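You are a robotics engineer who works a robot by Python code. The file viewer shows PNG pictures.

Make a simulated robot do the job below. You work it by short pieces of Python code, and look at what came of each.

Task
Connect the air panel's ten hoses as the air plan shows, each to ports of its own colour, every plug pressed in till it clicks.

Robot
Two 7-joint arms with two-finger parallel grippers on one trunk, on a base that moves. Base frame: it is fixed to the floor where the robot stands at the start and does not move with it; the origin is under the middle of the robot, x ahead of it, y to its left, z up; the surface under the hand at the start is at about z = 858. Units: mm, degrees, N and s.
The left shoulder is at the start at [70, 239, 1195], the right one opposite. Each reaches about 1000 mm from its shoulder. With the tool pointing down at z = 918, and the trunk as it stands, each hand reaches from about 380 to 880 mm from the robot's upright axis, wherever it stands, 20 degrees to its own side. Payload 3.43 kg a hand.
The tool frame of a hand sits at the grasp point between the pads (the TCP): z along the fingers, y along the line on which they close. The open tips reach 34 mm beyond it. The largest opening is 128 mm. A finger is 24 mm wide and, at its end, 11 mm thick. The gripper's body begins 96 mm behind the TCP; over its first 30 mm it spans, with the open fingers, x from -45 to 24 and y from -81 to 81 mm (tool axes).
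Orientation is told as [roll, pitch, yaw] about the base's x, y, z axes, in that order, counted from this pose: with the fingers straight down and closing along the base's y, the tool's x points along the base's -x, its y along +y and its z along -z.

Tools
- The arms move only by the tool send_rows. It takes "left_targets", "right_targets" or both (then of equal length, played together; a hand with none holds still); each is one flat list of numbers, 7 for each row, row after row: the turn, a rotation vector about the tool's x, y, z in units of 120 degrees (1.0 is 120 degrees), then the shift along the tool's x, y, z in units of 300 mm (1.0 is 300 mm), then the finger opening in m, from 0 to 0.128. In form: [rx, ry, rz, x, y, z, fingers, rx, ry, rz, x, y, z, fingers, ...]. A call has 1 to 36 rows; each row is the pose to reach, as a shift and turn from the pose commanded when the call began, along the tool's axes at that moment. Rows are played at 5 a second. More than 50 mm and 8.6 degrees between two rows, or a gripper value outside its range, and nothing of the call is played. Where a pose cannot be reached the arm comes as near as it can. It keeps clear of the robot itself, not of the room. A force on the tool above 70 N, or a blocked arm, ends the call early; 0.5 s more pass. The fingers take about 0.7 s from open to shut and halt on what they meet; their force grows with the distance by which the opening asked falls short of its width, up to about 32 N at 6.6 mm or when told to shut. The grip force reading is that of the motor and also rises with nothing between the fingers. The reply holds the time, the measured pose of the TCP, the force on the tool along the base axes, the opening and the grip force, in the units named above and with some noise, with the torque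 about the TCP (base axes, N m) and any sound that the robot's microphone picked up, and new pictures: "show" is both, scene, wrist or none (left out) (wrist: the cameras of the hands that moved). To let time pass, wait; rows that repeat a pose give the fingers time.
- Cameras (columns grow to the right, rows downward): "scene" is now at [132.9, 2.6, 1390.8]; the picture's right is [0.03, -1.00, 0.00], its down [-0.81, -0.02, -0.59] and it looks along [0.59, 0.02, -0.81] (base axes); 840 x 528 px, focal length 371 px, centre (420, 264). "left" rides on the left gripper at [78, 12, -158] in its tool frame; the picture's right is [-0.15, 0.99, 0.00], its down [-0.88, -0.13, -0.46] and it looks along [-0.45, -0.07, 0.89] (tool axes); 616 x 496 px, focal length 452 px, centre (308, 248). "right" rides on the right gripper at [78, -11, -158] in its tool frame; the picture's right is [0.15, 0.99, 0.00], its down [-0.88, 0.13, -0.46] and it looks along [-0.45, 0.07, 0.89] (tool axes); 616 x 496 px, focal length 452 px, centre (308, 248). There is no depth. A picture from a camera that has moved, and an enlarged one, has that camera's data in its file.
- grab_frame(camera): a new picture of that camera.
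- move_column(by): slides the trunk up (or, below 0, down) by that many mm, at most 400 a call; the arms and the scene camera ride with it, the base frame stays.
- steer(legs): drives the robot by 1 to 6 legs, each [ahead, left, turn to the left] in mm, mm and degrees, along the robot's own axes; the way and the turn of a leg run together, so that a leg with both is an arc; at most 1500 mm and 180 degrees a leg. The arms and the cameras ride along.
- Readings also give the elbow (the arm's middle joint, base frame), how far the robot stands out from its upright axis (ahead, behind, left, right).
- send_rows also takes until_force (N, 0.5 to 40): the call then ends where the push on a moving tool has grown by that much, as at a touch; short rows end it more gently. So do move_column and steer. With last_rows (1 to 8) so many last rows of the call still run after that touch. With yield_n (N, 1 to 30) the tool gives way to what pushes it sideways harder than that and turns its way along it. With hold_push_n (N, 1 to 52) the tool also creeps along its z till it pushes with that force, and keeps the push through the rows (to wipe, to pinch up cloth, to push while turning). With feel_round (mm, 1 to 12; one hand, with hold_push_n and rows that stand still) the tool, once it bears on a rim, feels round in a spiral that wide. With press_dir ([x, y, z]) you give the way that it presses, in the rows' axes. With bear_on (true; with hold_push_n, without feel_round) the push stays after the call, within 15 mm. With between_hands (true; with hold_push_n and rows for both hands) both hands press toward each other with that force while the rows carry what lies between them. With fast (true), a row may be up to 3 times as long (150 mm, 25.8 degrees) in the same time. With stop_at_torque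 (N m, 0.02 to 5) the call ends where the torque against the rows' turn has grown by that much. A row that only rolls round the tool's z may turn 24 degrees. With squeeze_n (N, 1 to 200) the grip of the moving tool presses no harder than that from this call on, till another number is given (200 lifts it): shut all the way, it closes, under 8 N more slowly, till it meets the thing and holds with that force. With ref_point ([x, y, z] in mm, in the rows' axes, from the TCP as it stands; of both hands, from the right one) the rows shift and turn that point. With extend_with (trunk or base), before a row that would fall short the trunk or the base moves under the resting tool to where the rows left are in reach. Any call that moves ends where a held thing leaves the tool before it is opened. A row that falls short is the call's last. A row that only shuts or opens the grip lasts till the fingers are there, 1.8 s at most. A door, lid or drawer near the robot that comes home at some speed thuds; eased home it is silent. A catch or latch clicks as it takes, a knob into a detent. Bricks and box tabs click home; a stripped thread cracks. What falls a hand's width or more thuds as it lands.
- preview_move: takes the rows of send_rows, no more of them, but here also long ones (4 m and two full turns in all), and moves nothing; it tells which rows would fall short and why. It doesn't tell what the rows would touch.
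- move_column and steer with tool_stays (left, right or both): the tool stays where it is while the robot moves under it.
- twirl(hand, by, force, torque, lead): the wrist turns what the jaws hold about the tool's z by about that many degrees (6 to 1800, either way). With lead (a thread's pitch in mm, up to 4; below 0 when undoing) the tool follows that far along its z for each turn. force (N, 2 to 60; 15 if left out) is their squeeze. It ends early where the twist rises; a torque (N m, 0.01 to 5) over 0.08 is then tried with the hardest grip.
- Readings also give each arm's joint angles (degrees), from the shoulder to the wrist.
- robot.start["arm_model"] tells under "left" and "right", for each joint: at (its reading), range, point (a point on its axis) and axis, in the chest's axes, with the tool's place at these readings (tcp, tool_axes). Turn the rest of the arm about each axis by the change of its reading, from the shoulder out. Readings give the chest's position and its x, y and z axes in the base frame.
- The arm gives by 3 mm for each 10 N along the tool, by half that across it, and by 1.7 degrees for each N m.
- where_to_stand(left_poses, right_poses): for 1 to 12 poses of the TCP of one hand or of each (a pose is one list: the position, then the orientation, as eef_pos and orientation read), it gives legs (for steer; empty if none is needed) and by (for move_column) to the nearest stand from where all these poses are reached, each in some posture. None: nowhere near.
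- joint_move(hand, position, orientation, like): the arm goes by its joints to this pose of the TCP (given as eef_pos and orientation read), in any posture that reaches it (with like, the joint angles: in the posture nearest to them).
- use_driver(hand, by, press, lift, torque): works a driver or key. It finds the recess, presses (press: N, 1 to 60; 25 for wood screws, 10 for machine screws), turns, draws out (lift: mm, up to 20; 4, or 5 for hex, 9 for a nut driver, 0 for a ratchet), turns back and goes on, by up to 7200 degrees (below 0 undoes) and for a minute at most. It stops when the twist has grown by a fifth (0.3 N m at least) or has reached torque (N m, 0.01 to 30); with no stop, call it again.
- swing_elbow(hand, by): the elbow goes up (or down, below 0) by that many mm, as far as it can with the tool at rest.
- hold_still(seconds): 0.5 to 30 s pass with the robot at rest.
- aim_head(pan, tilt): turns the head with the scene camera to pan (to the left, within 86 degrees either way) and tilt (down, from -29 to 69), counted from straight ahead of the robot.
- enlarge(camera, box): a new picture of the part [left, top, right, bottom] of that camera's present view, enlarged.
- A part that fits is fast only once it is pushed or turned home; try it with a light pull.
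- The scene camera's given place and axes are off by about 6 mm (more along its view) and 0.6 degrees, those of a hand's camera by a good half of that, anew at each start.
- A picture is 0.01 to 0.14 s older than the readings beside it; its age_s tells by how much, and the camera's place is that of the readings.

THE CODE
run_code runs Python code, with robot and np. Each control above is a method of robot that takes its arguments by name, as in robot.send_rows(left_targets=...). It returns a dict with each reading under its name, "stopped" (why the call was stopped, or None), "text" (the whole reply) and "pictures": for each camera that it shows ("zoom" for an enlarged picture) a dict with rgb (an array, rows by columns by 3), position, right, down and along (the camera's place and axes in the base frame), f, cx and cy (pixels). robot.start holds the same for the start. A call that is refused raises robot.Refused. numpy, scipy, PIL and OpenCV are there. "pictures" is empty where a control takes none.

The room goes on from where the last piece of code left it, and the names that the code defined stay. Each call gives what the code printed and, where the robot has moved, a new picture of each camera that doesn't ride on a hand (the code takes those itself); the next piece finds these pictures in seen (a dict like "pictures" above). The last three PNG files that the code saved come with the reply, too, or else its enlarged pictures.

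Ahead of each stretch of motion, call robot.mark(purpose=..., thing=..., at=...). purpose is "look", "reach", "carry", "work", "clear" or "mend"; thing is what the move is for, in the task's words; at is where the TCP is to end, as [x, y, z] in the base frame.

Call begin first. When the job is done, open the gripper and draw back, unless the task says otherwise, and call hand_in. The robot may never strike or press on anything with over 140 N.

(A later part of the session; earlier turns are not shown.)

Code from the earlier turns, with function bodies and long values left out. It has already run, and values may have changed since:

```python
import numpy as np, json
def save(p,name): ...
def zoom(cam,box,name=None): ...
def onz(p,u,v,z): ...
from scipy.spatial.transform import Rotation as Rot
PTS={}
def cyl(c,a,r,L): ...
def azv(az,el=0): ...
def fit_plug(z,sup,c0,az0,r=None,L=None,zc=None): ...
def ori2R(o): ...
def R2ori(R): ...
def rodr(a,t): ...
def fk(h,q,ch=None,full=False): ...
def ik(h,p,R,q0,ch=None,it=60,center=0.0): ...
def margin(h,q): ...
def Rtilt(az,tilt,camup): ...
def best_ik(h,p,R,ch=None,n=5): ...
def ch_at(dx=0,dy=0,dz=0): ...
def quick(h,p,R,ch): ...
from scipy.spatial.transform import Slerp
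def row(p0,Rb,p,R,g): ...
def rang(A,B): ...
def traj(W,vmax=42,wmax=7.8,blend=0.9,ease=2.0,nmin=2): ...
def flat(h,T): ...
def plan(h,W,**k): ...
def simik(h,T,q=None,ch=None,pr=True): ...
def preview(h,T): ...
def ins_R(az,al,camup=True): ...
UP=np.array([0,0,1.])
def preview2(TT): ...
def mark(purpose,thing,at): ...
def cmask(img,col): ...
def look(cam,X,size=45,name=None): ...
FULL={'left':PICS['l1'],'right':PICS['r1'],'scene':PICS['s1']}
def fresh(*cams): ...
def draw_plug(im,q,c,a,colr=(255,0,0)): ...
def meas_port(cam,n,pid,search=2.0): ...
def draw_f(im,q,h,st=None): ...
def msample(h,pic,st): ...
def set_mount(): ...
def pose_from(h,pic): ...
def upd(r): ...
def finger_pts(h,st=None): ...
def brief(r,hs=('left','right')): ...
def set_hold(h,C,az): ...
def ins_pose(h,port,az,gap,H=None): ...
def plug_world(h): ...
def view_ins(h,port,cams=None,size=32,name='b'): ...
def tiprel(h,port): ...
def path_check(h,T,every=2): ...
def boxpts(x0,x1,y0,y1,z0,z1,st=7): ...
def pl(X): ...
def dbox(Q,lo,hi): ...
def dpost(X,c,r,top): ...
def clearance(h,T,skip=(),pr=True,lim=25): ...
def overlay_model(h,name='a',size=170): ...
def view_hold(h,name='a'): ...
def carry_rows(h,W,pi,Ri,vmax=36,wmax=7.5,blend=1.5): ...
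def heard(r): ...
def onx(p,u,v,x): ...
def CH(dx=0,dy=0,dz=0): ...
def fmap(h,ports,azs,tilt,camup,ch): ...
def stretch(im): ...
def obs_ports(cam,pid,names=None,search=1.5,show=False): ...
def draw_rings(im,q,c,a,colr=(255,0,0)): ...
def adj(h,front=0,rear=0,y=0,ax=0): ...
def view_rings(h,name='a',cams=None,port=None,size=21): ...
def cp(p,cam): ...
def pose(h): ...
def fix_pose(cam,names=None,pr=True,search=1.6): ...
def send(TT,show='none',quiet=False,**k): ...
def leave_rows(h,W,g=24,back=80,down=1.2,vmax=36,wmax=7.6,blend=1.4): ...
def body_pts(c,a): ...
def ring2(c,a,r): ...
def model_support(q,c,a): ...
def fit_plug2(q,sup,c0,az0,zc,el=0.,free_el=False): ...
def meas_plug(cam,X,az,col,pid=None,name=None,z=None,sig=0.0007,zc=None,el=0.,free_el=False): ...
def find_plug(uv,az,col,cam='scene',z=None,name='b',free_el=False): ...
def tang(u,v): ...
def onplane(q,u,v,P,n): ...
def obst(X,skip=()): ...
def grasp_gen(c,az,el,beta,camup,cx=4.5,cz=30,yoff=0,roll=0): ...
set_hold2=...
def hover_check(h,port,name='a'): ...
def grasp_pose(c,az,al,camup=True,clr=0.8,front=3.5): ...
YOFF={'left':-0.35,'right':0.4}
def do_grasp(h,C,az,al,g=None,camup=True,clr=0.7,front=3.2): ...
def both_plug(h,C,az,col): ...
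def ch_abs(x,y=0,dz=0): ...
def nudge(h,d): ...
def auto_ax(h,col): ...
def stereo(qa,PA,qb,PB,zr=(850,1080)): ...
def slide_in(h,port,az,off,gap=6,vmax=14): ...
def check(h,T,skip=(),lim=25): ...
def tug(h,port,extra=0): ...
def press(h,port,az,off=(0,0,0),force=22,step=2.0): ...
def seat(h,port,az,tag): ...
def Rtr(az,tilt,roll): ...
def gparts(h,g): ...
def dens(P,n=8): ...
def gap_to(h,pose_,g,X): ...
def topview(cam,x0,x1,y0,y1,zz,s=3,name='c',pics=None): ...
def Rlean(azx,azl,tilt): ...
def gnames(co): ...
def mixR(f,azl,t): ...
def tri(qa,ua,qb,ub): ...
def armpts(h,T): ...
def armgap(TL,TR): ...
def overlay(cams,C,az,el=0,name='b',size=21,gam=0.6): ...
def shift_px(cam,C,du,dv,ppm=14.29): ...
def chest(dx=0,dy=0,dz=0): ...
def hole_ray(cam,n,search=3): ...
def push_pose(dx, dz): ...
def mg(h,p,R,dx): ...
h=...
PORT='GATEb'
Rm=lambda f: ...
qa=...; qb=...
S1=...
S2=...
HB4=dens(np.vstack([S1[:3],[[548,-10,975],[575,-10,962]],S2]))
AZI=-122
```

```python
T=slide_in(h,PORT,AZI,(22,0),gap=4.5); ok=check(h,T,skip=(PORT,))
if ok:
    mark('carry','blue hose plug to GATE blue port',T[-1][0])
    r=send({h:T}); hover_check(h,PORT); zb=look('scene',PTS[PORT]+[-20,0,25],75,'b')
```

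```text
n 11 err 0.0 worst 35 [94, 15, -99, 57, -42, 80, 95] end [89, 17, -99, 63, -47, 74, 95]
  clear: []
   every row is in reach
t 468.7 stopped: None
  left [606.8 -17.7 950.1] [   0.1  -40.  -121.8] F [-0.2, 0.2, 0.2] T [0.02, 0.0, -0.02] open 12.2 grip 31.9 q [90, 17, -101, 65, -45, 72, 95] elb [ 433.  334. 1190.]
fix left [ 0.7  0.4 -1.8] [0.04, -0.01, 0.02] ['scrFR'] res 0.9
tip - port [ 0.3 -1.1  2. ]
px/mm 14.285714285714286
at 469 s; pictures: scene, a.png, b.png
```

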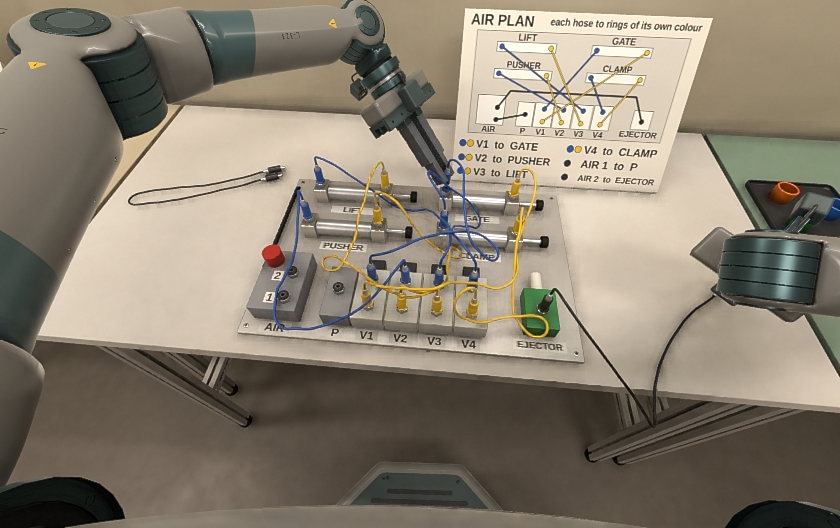

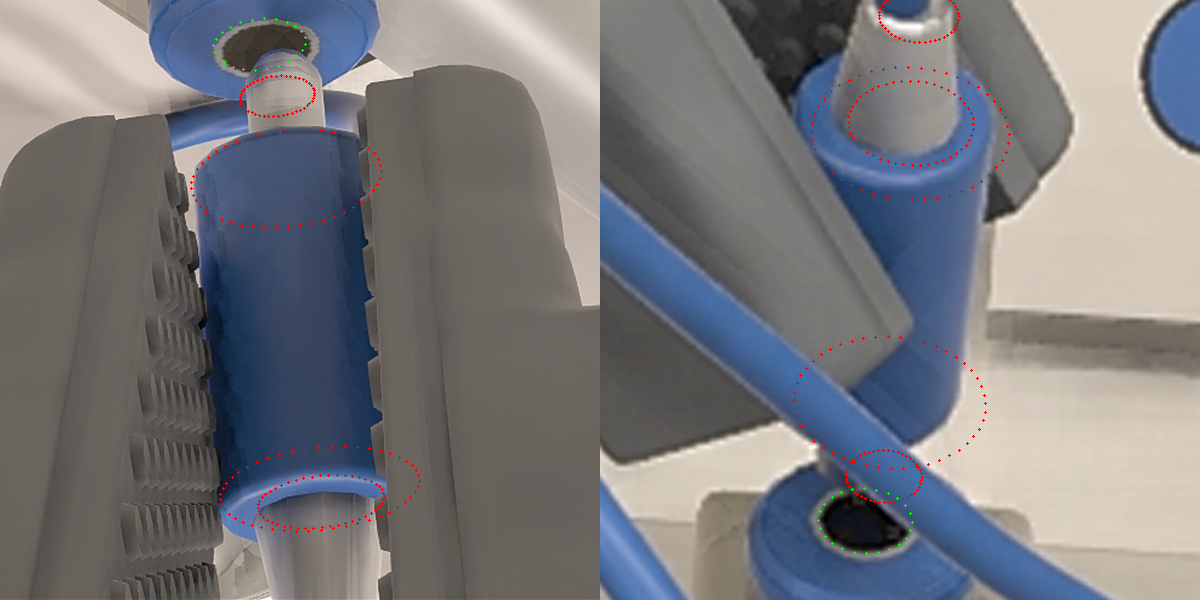

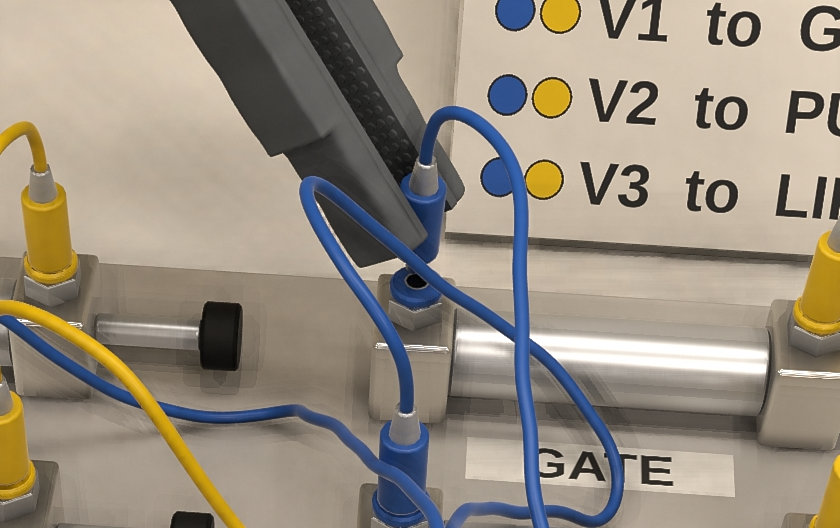

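```python
nudge(h,[0.85,1.4,0.75]); adj(h,front=0.45,rear=0,y=0.3); print(tiprel(h,PORT)); view_rings(h,'a',port=PORT)
za=look(h,PTS[PORT]+[0,0,8],32,'b'); zb=look('scene',PTS[PORT]+[0,0,8],32,'c'); qa=cp(za,h); qb=cp(zb,'scene')
```

```text
[1.7 0.7 2.8]
px/mm 14.285714285714286
at 469 s; pictures: a.png, b.png, c.png
```

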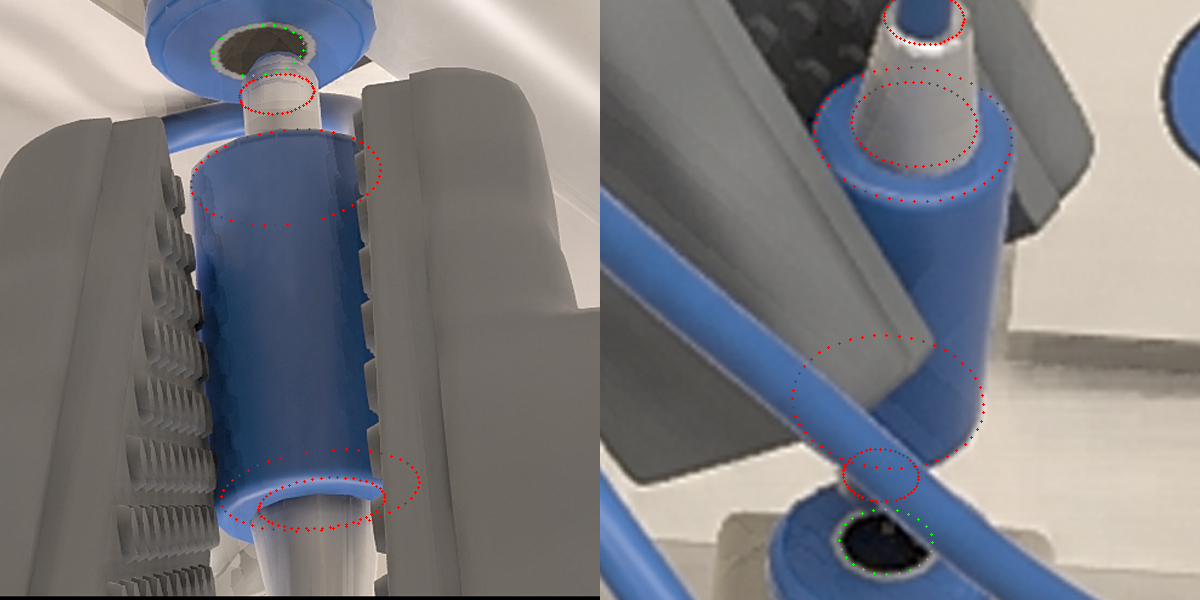

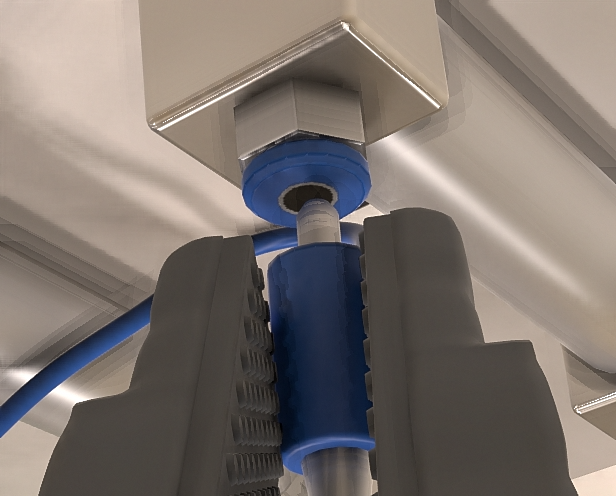

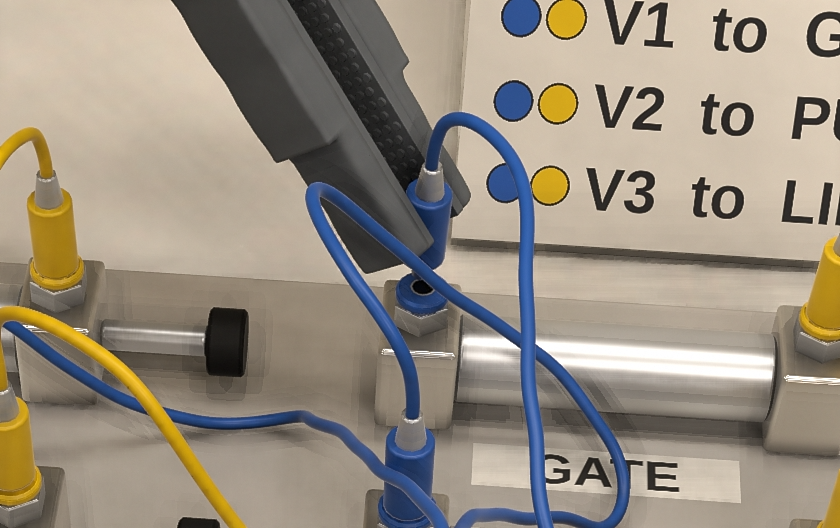

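```python
mark('work','blue hose plug into GATE blue port',ins_pose(h,PORT,AZI,-9)[0])
ok=seat(h,PORT,AZI,'B2f'); print(ok)
fresh('scene'); fix_pose('scene',pr=False); view_rings(h,'a',size=28)
z=zoom('scene',[240,150,310,200],'b'); topview('scene',560,760,270,620,853,s=2.5,name='c');
```

```text
t 472.9 stopped: stopped in row 14 (left hand): the force on the tool changed by as much as was asked; the commanded pose now lies on the row's line, as far along as the tool got
  left [606.6 -17.2 936.2] [  -0.   -41.6 -122.2] F [-0.8, -1.1, 2.5] T [-0.11, 0.13, -0.02] open 12.4 grip 31.9 q [88, 17, -102, 63, -43, 72, 92] elb [ 435.  332. 1179.]
  >> heard: snap
tip - port [-1.  -1.6 -9.4] ['heard: snap']
tug: mean force [-0.68, -0.77, -1.62] rise 0.5 []
True
px/mm 10.714285714285714
at 474 s; pictures: scene, a.png, b.png, c.png
```

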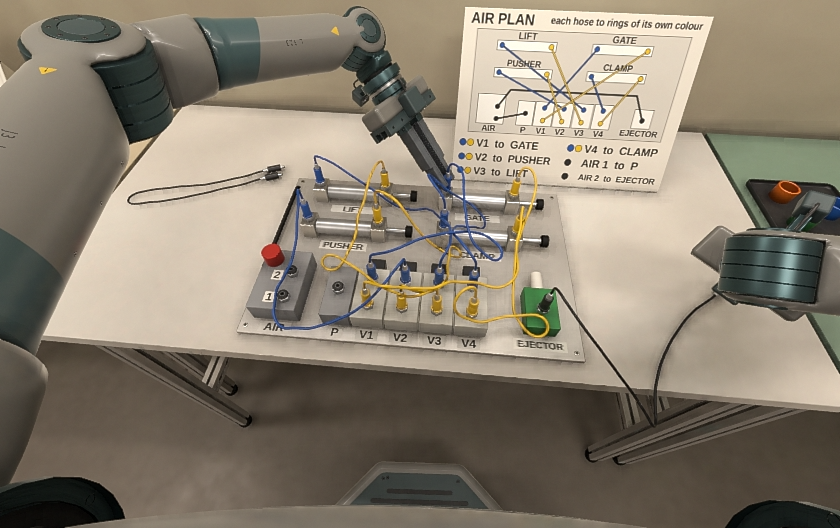

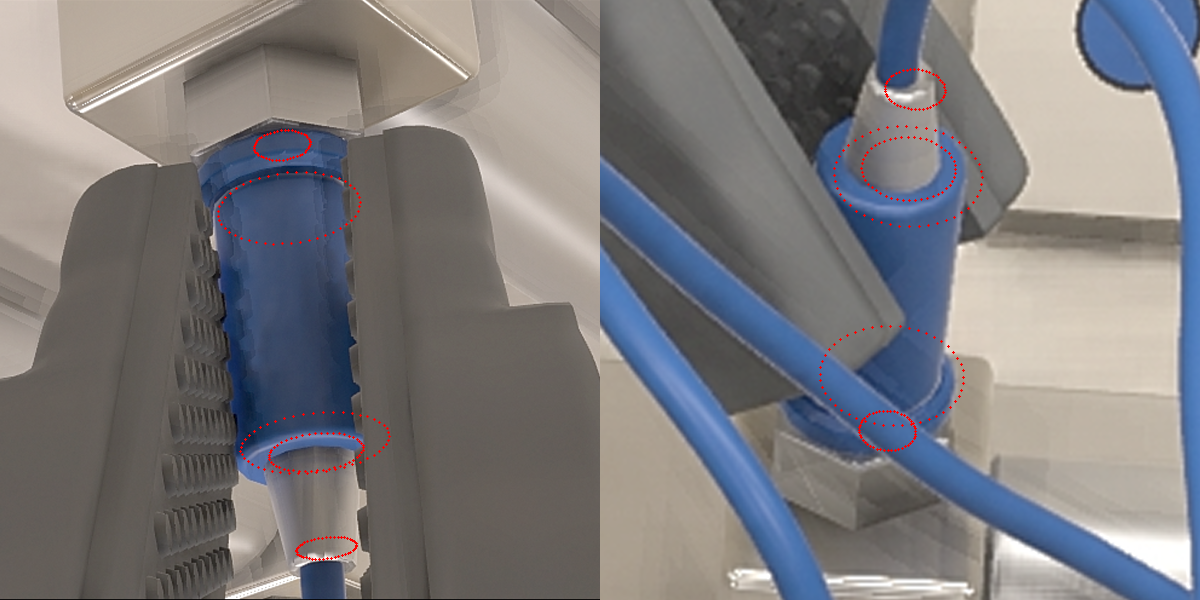

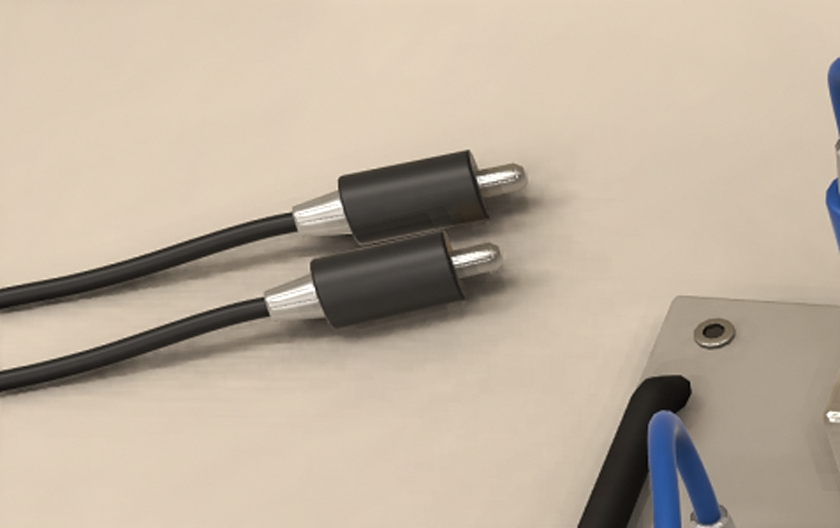

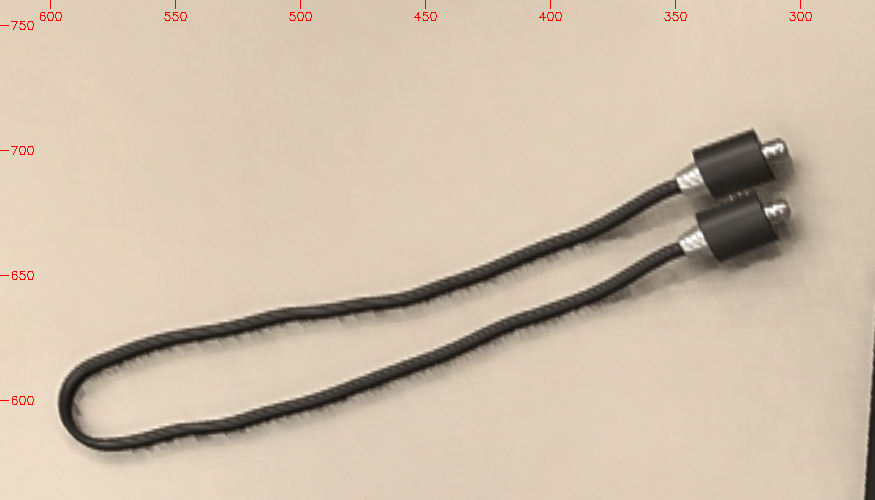

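```python
qs=cp(z,'scene')
def ax2(q,ur,uf):
    a=onz(q,*ur,856.1); b=onz(q,*uf,856.1); d=b-a; return a+d*(21.95/43.6),np.degrees(np.arctan2(d[1],d[0])),np.linalg.norm(d)
K1n,k1az,ln=ax2(qs,(266,307),(502,255)); K1f,k1fz,lf=ax2(qs,(294,222),(528,177)); print(K1n,k1az,ln,K1f,k1fz,lf)
n_=azv(k1az+90); print('lateral',(K1f-K1n)@n_,'along',(K1f-K1n)@azv(k1az))
ALB=49
pg,Rg,_,_=grasp_pose(K1n,k1az,ALB,True)
W=[(np.array([650,110,1070.]),Rtr(-105,42,-135),22),(np.array([640,290,1060.]),Rtr(-80,46,-45),22),(pg+UP*80,Rg,22),(pg+UP*34,Rg,22)]
T=leave_rows(h,W,g=21,back=85,down=0.6); ok=check(h,T,skip=(PORT,)); print(ok)
if ok:
    mark('reach','black hose plug',pg)
    r=send({h:T}); fresh('scene'); fix_pose('scene',pr=False); overlay(['left'],K1n,k1az,size=36); save(FULL['left'],'a.png')
```

```text
[665.6 323.9 856.1] -68.9681980643502 45.76308004559459 [689.7 324.7 856.1] -71.14912917554632 46.08511717073762
lateral 22.863281980970463 along 7.899078665796841
n 27 err 0.0 worst 34 [93, 20, -98, 58, -44, 81, 86] end [66, 56, -70, 74, -59, 60, -66]
  clear: [(11.4, 'fing', 'GATEblk', 0), (14.3, 'body', 'archLIFTy', 0), (16.3, 'fing', 'GATEcyl', 0), (19.5, 'fing', 'archLIFTy', 6)]
   every row is in reach
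True
t 480.2 stopped: None
  left [658.2 344.1 916.7] [ -0.1  49.  111.3] F [0.4, -0.2, 0.5] T [0.0, -0.02, 0.0] open 21.3 grip 0.1 q [67, 57, -72, 76, -58, 58, -66] elb [ 261.  581. 1110.]
at 480 s; pictures: scene, b.png, a.png
```

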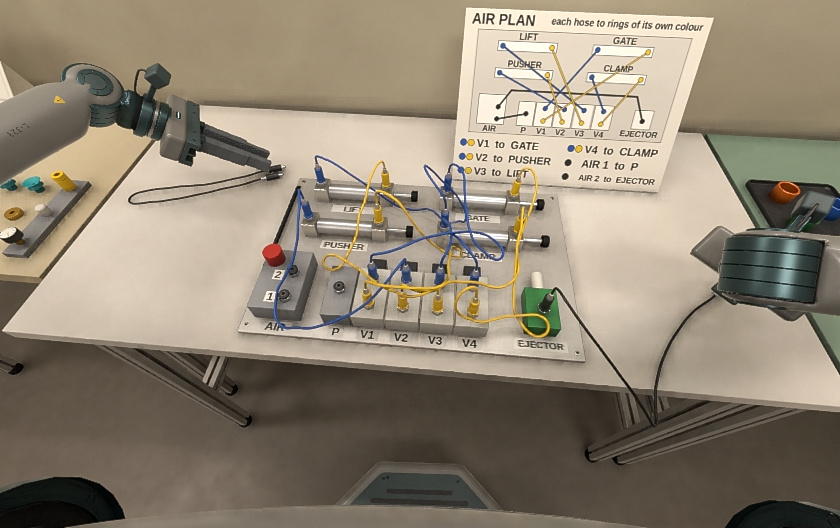

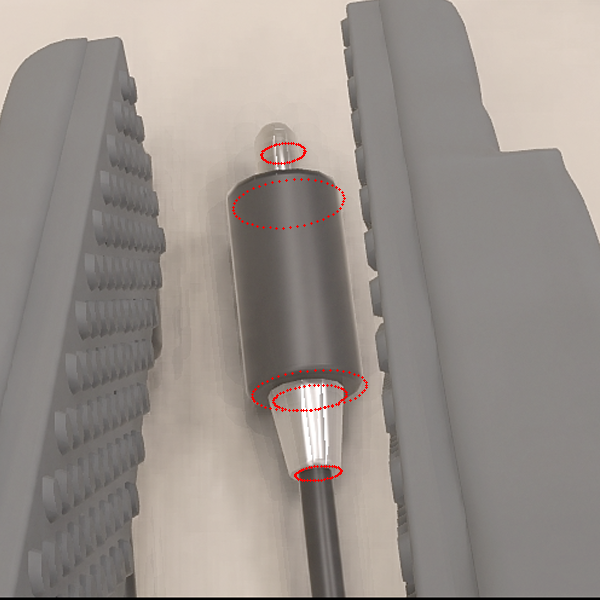

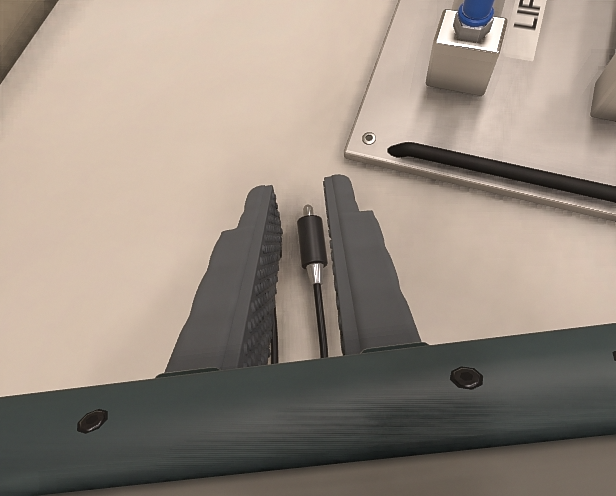

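```python
K1n=shift_px('left',K1n,-5,-9,ppm=8.33); k1az+=0.8; print(K1n,k1az)
pg,Rg,_,_=grasp_pose(K1n,k1az,ALB,True,clr=0.9,front=3.2); d_=azv(k1az); pb=pg-d_*15
T=plan(h,[(pb+UP*18,Rg,16),(pb,Rg,16)],vmax=14,ease=1.5,blend=0.3)+[(pb,Rg,16),(pb+d_*4,Rg,22),(pb+d_*10,Rg,22),(pg,Rg,22),(pg,Rg,22),(pg,Rg,0),(pg,Rg,0)]
print([( (t[0]-pg).round(1).tolist(),round(t[2])) for t in T])
mark('reach','black hose plug',pg)
r=send({h:T},until_force=14); print('target',pg); set_hold2(h,K1n,d_,pg,pose(h)[1]); adj(h,y=YOFF[h])
auto_ax(h,'k'); view_rings(h,'a',cams=[h]); fresh('scene'); z=zoom('scene',[240,150,310,200],'b')
```

```text
[666.5 322.9 856.1] -68.16819806435021
[([-1.8, 4.9, 32.1], 21), ([-4.0, 10.3, 23.7], 18), ([-5.6, 13.9, 13.9], 16), ([-5.6, 13.9, 3.7], 16), ([-5.6, 13.9, 0.0], 16), ([-5.6, 13.9, 0.0], 16), ([-4.1, 10.2, 0.0], 22), ([-1.9, 4.6, 0.0], 22), ([0.0, 0.0, 0.0], 22), ([0.0, 0.0, 0.0], 22), ([0.0, 0.0, 0.0], 0), ([0.0, 0.0, 0.0], 0)]
t 484.3 stopped: None
  left [658.3 342.1 882.3] [ -0.2  49.  111.8] F [-0.3, 0.7, -0.1] T [-0.01, -0.01, 0.02] open 12.5 grip 32.5 q [64, 56, -72, 74, -58, 56, -68] elb [ 258.  574. 1091.]
target [659.1 341.2 881.6]
hold [-6.33, 0.0, 31.58] angle 41.0
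axial offset 1.05 [1.  1.  1.  1.  1.1]
px/mm 14.285714285714286
at 484 s; pictures: scene, a.png, b.png
```

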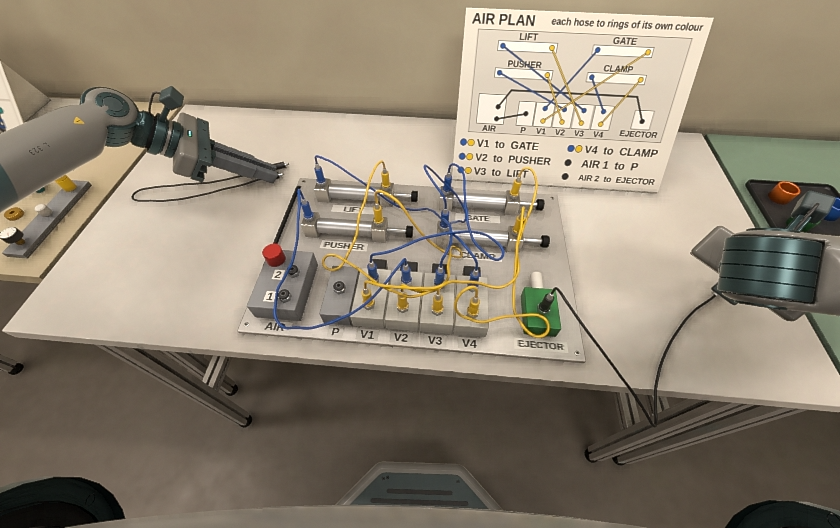

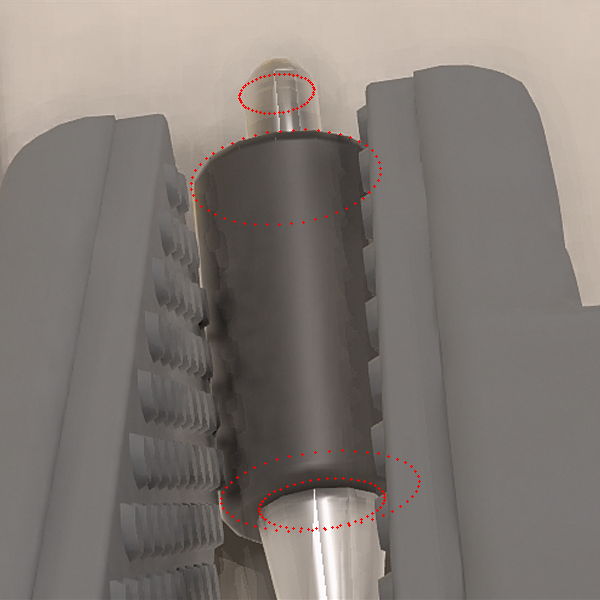

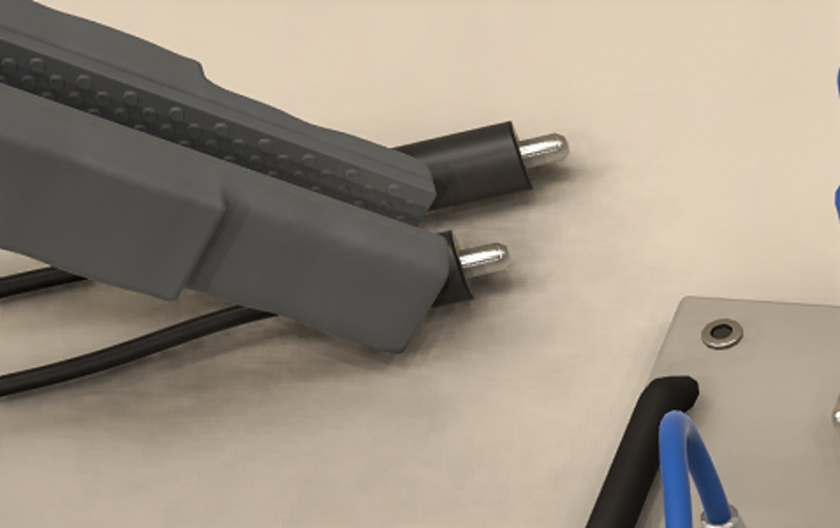

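```python
PORT='P'; AZI=-105
pi,Ri=ins_pose(h,PORT,AZI,45); pi=pi+[2,8,0]; p,R=pose(h)
W1=[(p+[-5,8,55],R,0),(np.array([615,420,1160.]),Rtr(-58,58,-35),0),(np.array([540,465,1385.]),Rtr(-50,70,-90),0),(np.array([515,460,1415.]),Rtr(-52,72,-100),0)]
T1=plan(h,W1,vmax=32,wmax=7.0,blend=1.5,ease=2.5); ok=check(h,T1); print(ok)
if ok:
    mark('carry','black hose plug to port P',ins_pose(h,PORT,AZI,6)[0])
    r=send({h:T1}); fresh('scene')
```

```text
n 22 err 0.0 worst 43 [109, 76, -65, 85, -47, 72, 70] end [109, 76, -65, 85, -47, 72, 70]
  clear: [(8.0, 'fing', 'table', 0)]
   every row is in reach
True
t 489.5 stopped: None
  left [ 516.7  459.5 1416.1] [  71.4   -9.4 -139.2] F [0.5, -0.2, -0.4] T [-0.02, -0.01, 0.02] open 12.5 grip 31.9 q [110, 76, -66, 85, -47, 73, 70] elb [ 132.  650. 1260.]
at 491 s; pictures: scene
```

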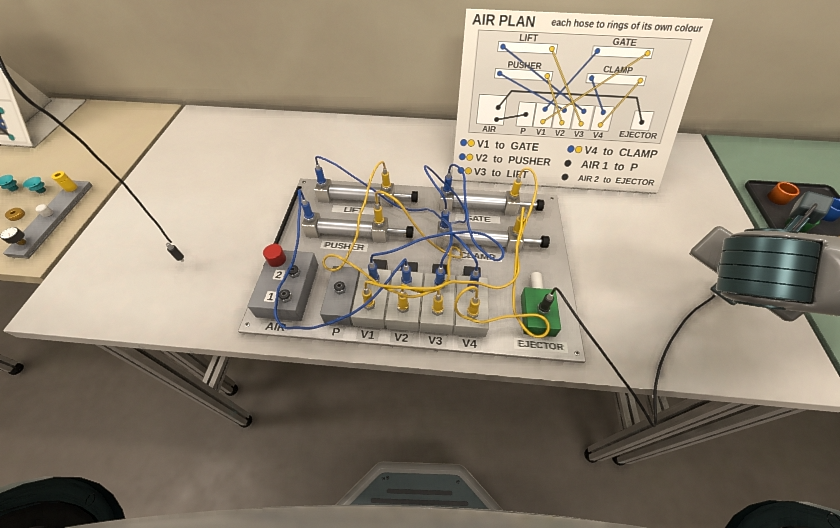

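```python
W2=[(np.array([525,455,1360.]),Rtr(-57,70,-108),0),(np.array([485,375,1230.]),Rtr(-76,62,-135),0),(np.array([425,265,1085.]),Rtr(-98,48,-168),0),(pi,Ri,0)]
T=plan(h,W2,vmax=30,wmax=7.0,blend=2.0,ease=3); ok=check(h,T,skip=(PORT,)); print(ok)
if ok:
    mark('carry','black hose plug to port P',ins_pose(h,PORT,AZI,6)[0])
    r=send({h:T}); fresh('scene'); fix_pose('scene',pr=False); fix_pose(h); print(tiprel(h,PORT))
    za=look(h,PTS[PORT]+[0,0,25],62,'a'); zb=look('scene',PTS[PORT]+[0,10,25],55,'b'); qa=cp(za,h); qb=cp(zb,'scene')
```

```text
n 22 err 0.0 worst 19 [87, 62, -92, 125, -63, 58, 129] end [87, 62, -92, 125, -63, 58, 129]
  clear: []
   every row is in reach
True
t 499.6 stopped: None
  left [384.8 162.3 990.2] [  -0.  -41. -105.] F [-0.2, -0.8, 0.1] T [0.0, 0.01, 0.0] open 12.0 grip 32.3 q [89, 62, -94, 126, -62, 57, 129] elb [ 247.  602. 1194.]
fix left [ 0.9  0.6 -1.1] [0.01, -0.01, 0.0] ['P', 'A1'] res 0.7
[ 4.6  6.5 45.2]
at 500 s; pictures: scene, a.png, b.png
```

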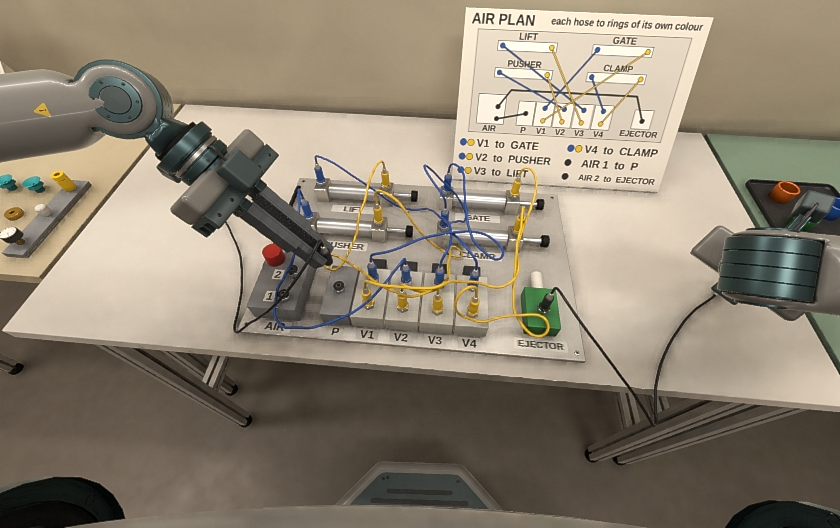

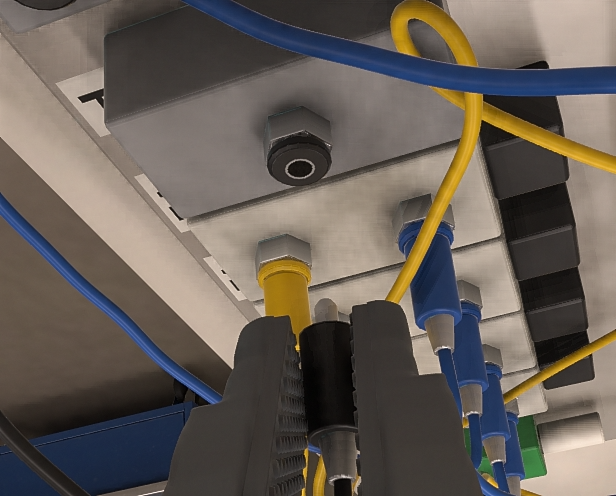

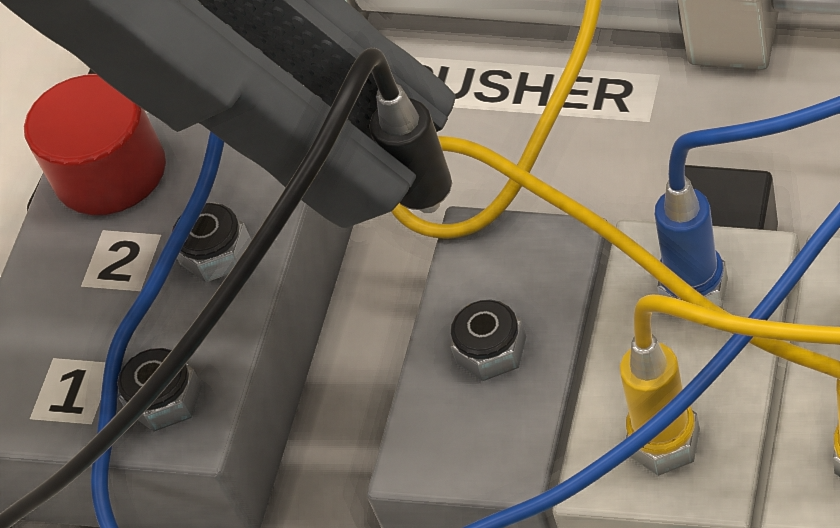

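```python
HB3a=stereo(qb,[(216,140),(207,180),(190,220),(170,260),(148,298),(125,333)],qa,[(190,-8),(215,3),(250,22),(300,40),(350,53),(400,65),(450,76),(500,82),(560,82),(615,80)],zr=(890,990))
print((HB3a-PTS['A2']).round(0).tolist())
T=slide_in(h,PORT,AZI,(0,2),gap=6); ok=check(h,T+[ins_pose(h,PORT,AZI,-13)+(0,)],skip=(PORT,))
if ok:
    mark('carry','black hose plug to port P',T[-1][0])
    r=send({h:T}); hover_check(h,PORT)
```

```text
(216, 140) [405.4 197.9 935.6] miss px 1.4
(207, 180) [396.8 199.7 930.2] miss px 1.0
(190, 220) [388.6 203.8 924.3] miss px 0.9
(170, 260) [379.8 208.2 919.1] miss px 24.4
(148, 298) [370.3 212.4 916.1] miss px 84.4
(125, 333) [361.4 216.6 913.8] miss px 141.9
[[6.0, -10.0, 29.0], [-2.0, -8.0, 24.0], [-10.0, -4.0, 18.0], [-19.0, 0.0, 12.0], [-29.0, 4.0, 9.0], [-38.0, 9.0, 7.0]]
n 7 err 0.0 worst 19 [88, 61, -95, 125, -64, 56, 129] end [83, 60, -96, 124, -68, 53, 127]
  clear: [(7.4, 'fing', 'valves', 6), (18.0, 'fing', 'archV1b', 2), (24.4, 'fing', 'archV1y', 2)]
   every row is in reach
t 501.0 stopped: None
  left [380.6 156.  950.1] [   0.  -41. -105.] F [0.3, 0.3, -0.1] T [0.02, 0.01, 0.01] open 12.0 grip 31.7 q [85, 61, -96, 126, -67, 53, 128] elb [ 250.  595. 1177.]
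fix left [ 0.1  0.8 -0.5] [0.0, -0.0, 0.0] ['P', 'A2', 'A1'] res 0.5
tip - port [-0.6  0.4  5.7]
px/mm 14.285714285714286
at 501 s; pictures: scene, a.png
```

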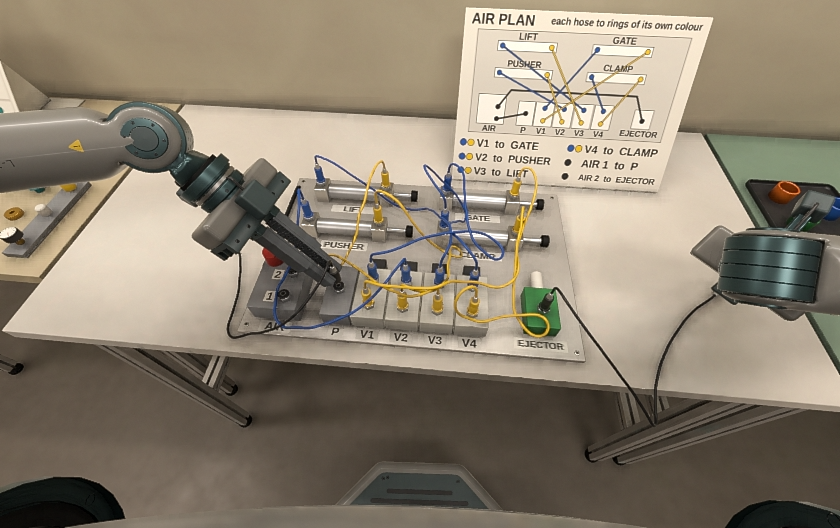

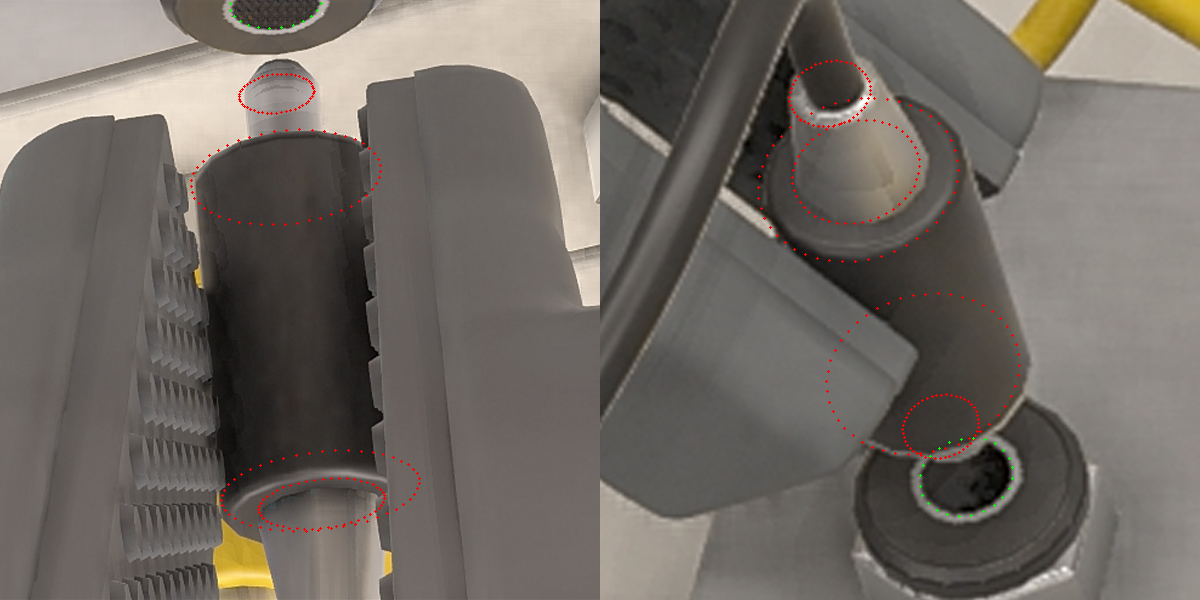

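```python
adj(h,front=-0.5,rear=-0.3,y=0.35)
mark('work','black hose plug into port P',ins_pose(h,PORT,AZI,-9)[0])
ok=seat(h,PORT,AZI,'K1n'); print(ok)
fresh('scene'); fix_pose('scene',pr=False); z=zoom('scene',[150,170,400,350],'a')
```

```text
t 504.3 stopped: stopped in row 14 (left hand): the force on the tool changed by as much as was asked; the commanded pose now lies on the row's line, as far along as the tool got
  left [380.1 157.2 935.5] [  -0.5  -41.1 -104.8] F [-0.7, 0.6, 2.6] T [-0.04, 0.04, -0.03] open 12.2 grip 31.8 q [85, 60, -99, 125, -67, 52, 127] elb [ 254.  597. 1171.]
  >> heard: snap
tip - port [-1.2  0.1 -8.4] ['heard: snap']
tug: mean force [0.39, 0.79, -3.41] rise 0.1 []
True
at 505 s; pictures: scene, a.png
```

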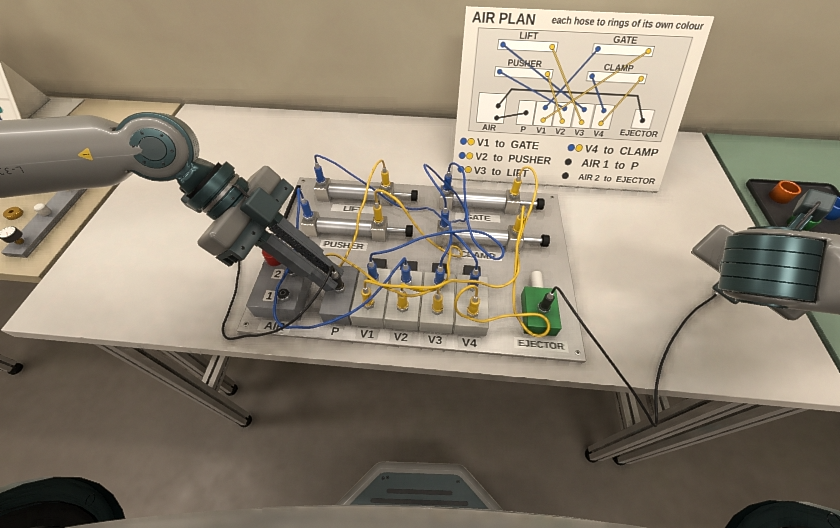

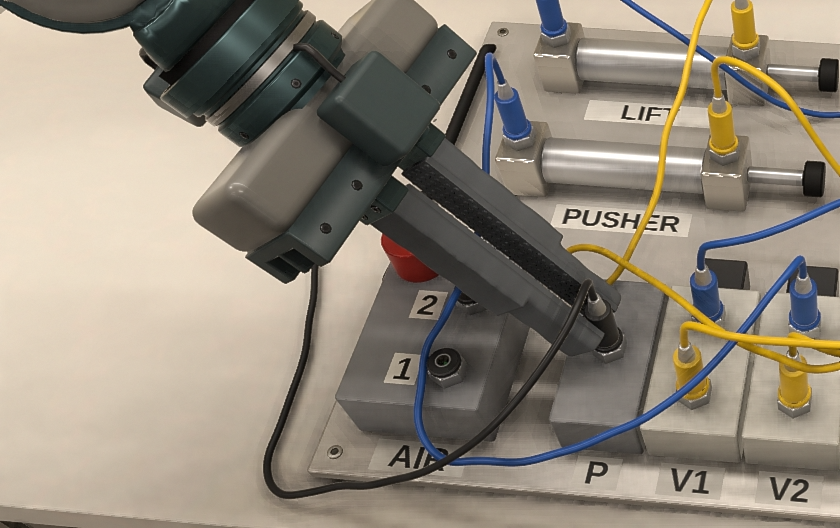

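```python
p,R=pose(h); Rg=Rtilt(32,36,True)
sl=Slerp([0,1],Rot.from_matrix([R,Rg])); Rm=lambda f: sl(f).as_matrix()
W=[(np.array([440,280,1025.]),Rm(0.4),24),(np.array([500,365,985.]),Rg,25)]
T=leave_rows(h,W,g=21,back=70,down=0.8); ok=check(h,T,skip=(PORT,)); print(ok)
if ok:
    mark('reach','black hose plug',[515,375,881])
    r=send({h:T}); fresh('scene'); save(FULL[h],'a.png')
```

```text
n 18 err 0.0 worst 11 [99, 61, -106, 133, -127, 91, 106] end [99, 61, -106, 133, -127, 91, 106]
  clear: [(11.4, 'fing', 'valves', 0)]
   every row is in reach
True
t 509.7 stopped: None
  left [500.3 363.3 986.8] [   0.2   36.1 -147.9] F [0.4, 0.6, 0.8] T [-0.02, 0.03, 0.02] open 24.3 grip 0.0 q [101, 61, -108, 134, -126, 91, 107] elb [ 248.  603. 1235.]
at 510 s; pictures: scene, a.png
```

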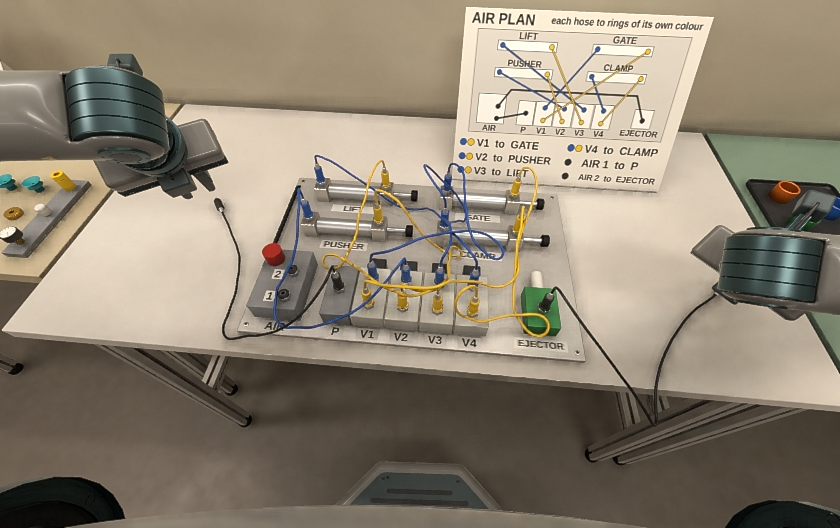

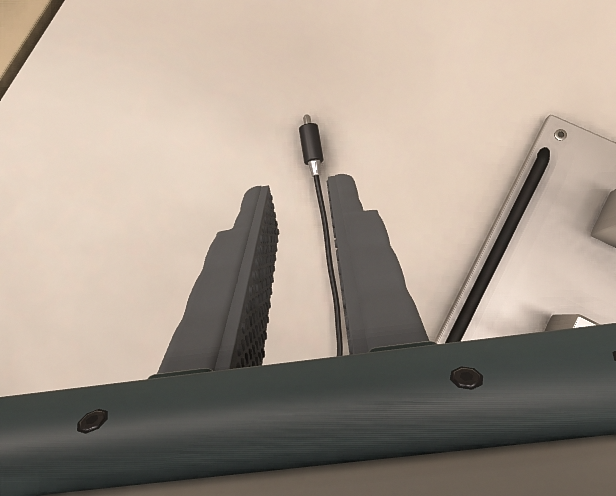

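```python
fix_pose('scene',pr=False)
Ks,ksz=find_plug((219,204),30,'k',name='a'); Kl,klz=find_plug((311,143),30,'k',cam=h,name='b')
```

```text
plug scene [579.9 406.4 856.1] az 33.1 res 0.37 el -0.0
plug left [579.  406.5 856.1] az 33.6 res 0.24 el 0.0
at 510 s; pictures: a.png, b.png
```

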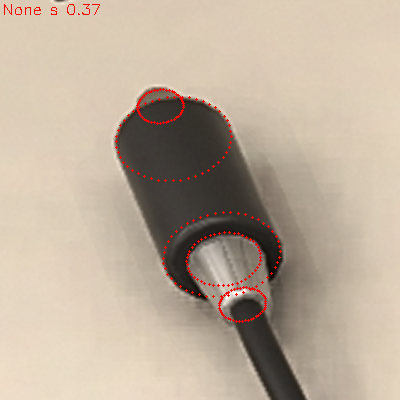

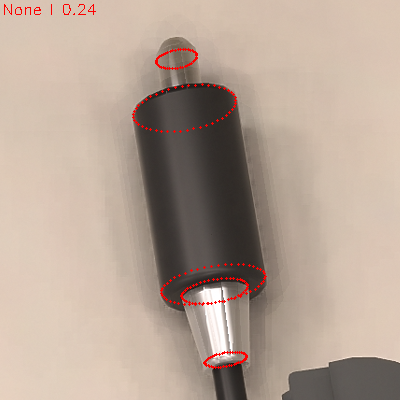

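```python
ALB=50; C=(Kl*2+Ks)/3; az=33.5
pg,Rg,_,_=grasp_pose(C,az,ALB,True,clr=0.9,front=3.2)
T=plan(h,[(pg+UP*45+[-5,-3,0],Rg,25),(pg+UP*20,Rg,25)],vmax=26,blend=1.0)
T=T[:-1]+traj([T[-2],(pg,Rg,25)],vmax=11,ease=1.0)+[(pg,Rg,25),(pg,Rg,0),(pg,Rg,0)]
print([round(t[0][2]) for t in T]); ok=check(h,T); print(ok)
if ok:
    mark('reach','black hose plug',pg)
    r=send({h:T}); print('target',pg); set_hold2(h,C,azv(az),pg,pose(h)[1]); adj(h,y=YOFF[h]); auto_ax(h,'k'); view_rings(h,'c',cams=[h])
```

```text
[983, 971, 956, 940, 923, 907, 903, 894, 886, 881, 881, 881, 881]
n 13 err 0.1 worst 8 [84, 56, -112, 122, -156, 86, 114] end [84, 56, -112, 122, -156, 86, 114]
  clear: [(1.1, 'fing', 'table', 9)]
   every row is in reach
True
t 512.8 stopped: None
  left [562.  395.  880.9] [  -0.    49.8 -146.6] F [0.0, -0.7, 3.1] T [-0.01, -0.05, -0.01] open 12.3 grip 31.8 q [87, 56, -115, 123, -156, 86, 116] elb [ 278.  577. 1170.]
target [562.6 395.4 881.3]
hold [-6.27, 0.0, 31.57] angle 40.2
axial offset 1.50 [1.5 1.5 1.5 1.4 1.5]
px/mm 14.285714285714286
at 513 s; pictures: scene, c.png
```

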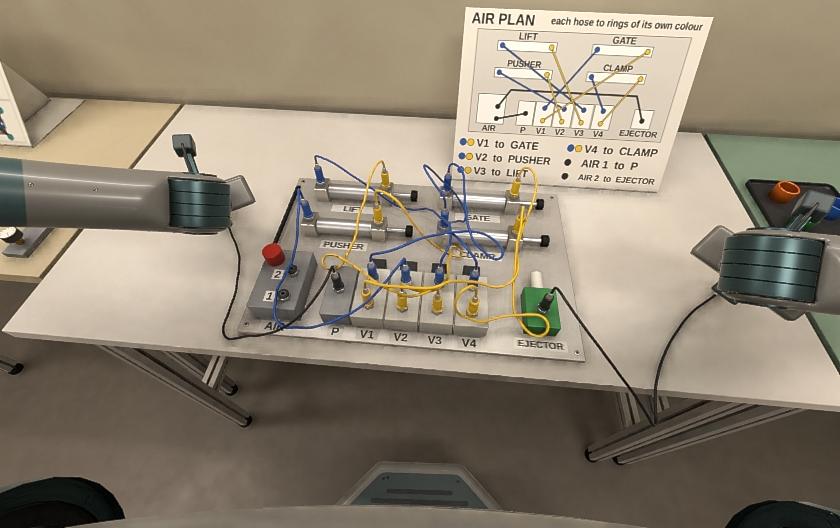

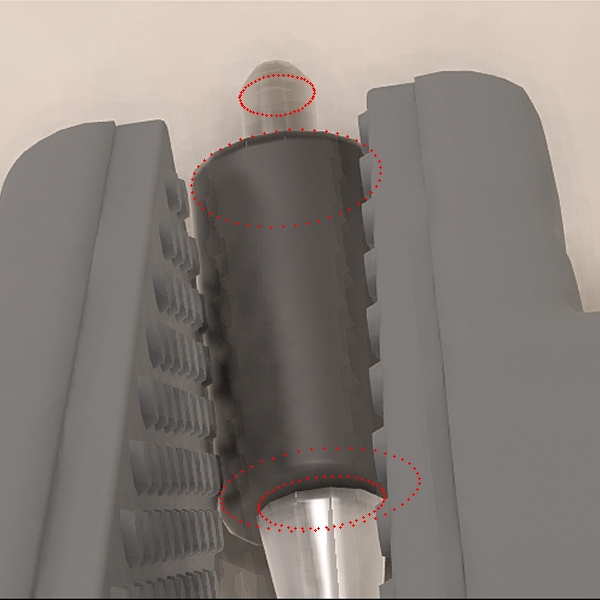

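```python
PORT='A1'; AZI=-105
pi,Ri=ins_pose(h,PORT,AZI,40); pi=pi+[0,2,0]; p,R=pose(h)
sl=Slerp([0,1],Rot.from_matrix([R,Ri])); Rm=lambda f: sl(f).as_matrix()
W=[(p+[-8,5,50],Rm(0.1),0),(np.array([470,400,1005.]),Rm(0.55),0),(pi+[12,45,25],Rm(0.95),0),(pi,Ri,0)]
T=plan(h,W,vmax=30,wmax=7.5,blend=1.5); ok=check(h,T,skip=(PORT,)); print(ok); clearance(h,[ins_pose(h,PORT,AZI,-13)+(0,)],skip=(PORT,),lim=40)
if ok:
    mark('carry','black hose plug to AIR 1',ins_pose(h,PORT,AZI,6)[0])
    r=send({h:T}); fresh('scene'); fix_pose('scene',pr=False); fix_pose(h); print(tiprel(h,PORT))
    za=look(h,PTS[PORT]+[5,0,15],55,'a'); zb=look('scene',PTS[PORT]+[5,0,15],55,'b'); qa=cp(za,h); qb=cp(zb,'scene')
```

```text
n 17 err 0.0 worst 9 [76, 58, -99, 122, -155, 89, 107] end [61, 70, -59, 126, -64, 73, 125]
  clear: [(7.2, 'fing', 'table', 0)]
   every row is in reach
True
  clear: [(8.2, 'fing', 'air', 0), (16.0, 'fing', 'A2', 0), (22.4, 'fing', 'knob', 0)]
t 516.8 stopped: None
  left [360.2 237.7 989.1] [   0.   -40.1 -105.1] F [-0.6, 0.5, -0.6] T [0.01, 0.01, -0.01] open 12.3 grip 32.3 q [96, 72, -101, 127, -57, 61, 118] elb [ 175.  639. 1205.]
fix left [ 0.9  0.2 -0.5] [0.0, -0.01, 0.0] ['A2', 'A1'] res 0.3
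[ 0.1  3.1 38.6]
at 517 s; pictures: scene, a.png, b.png
```

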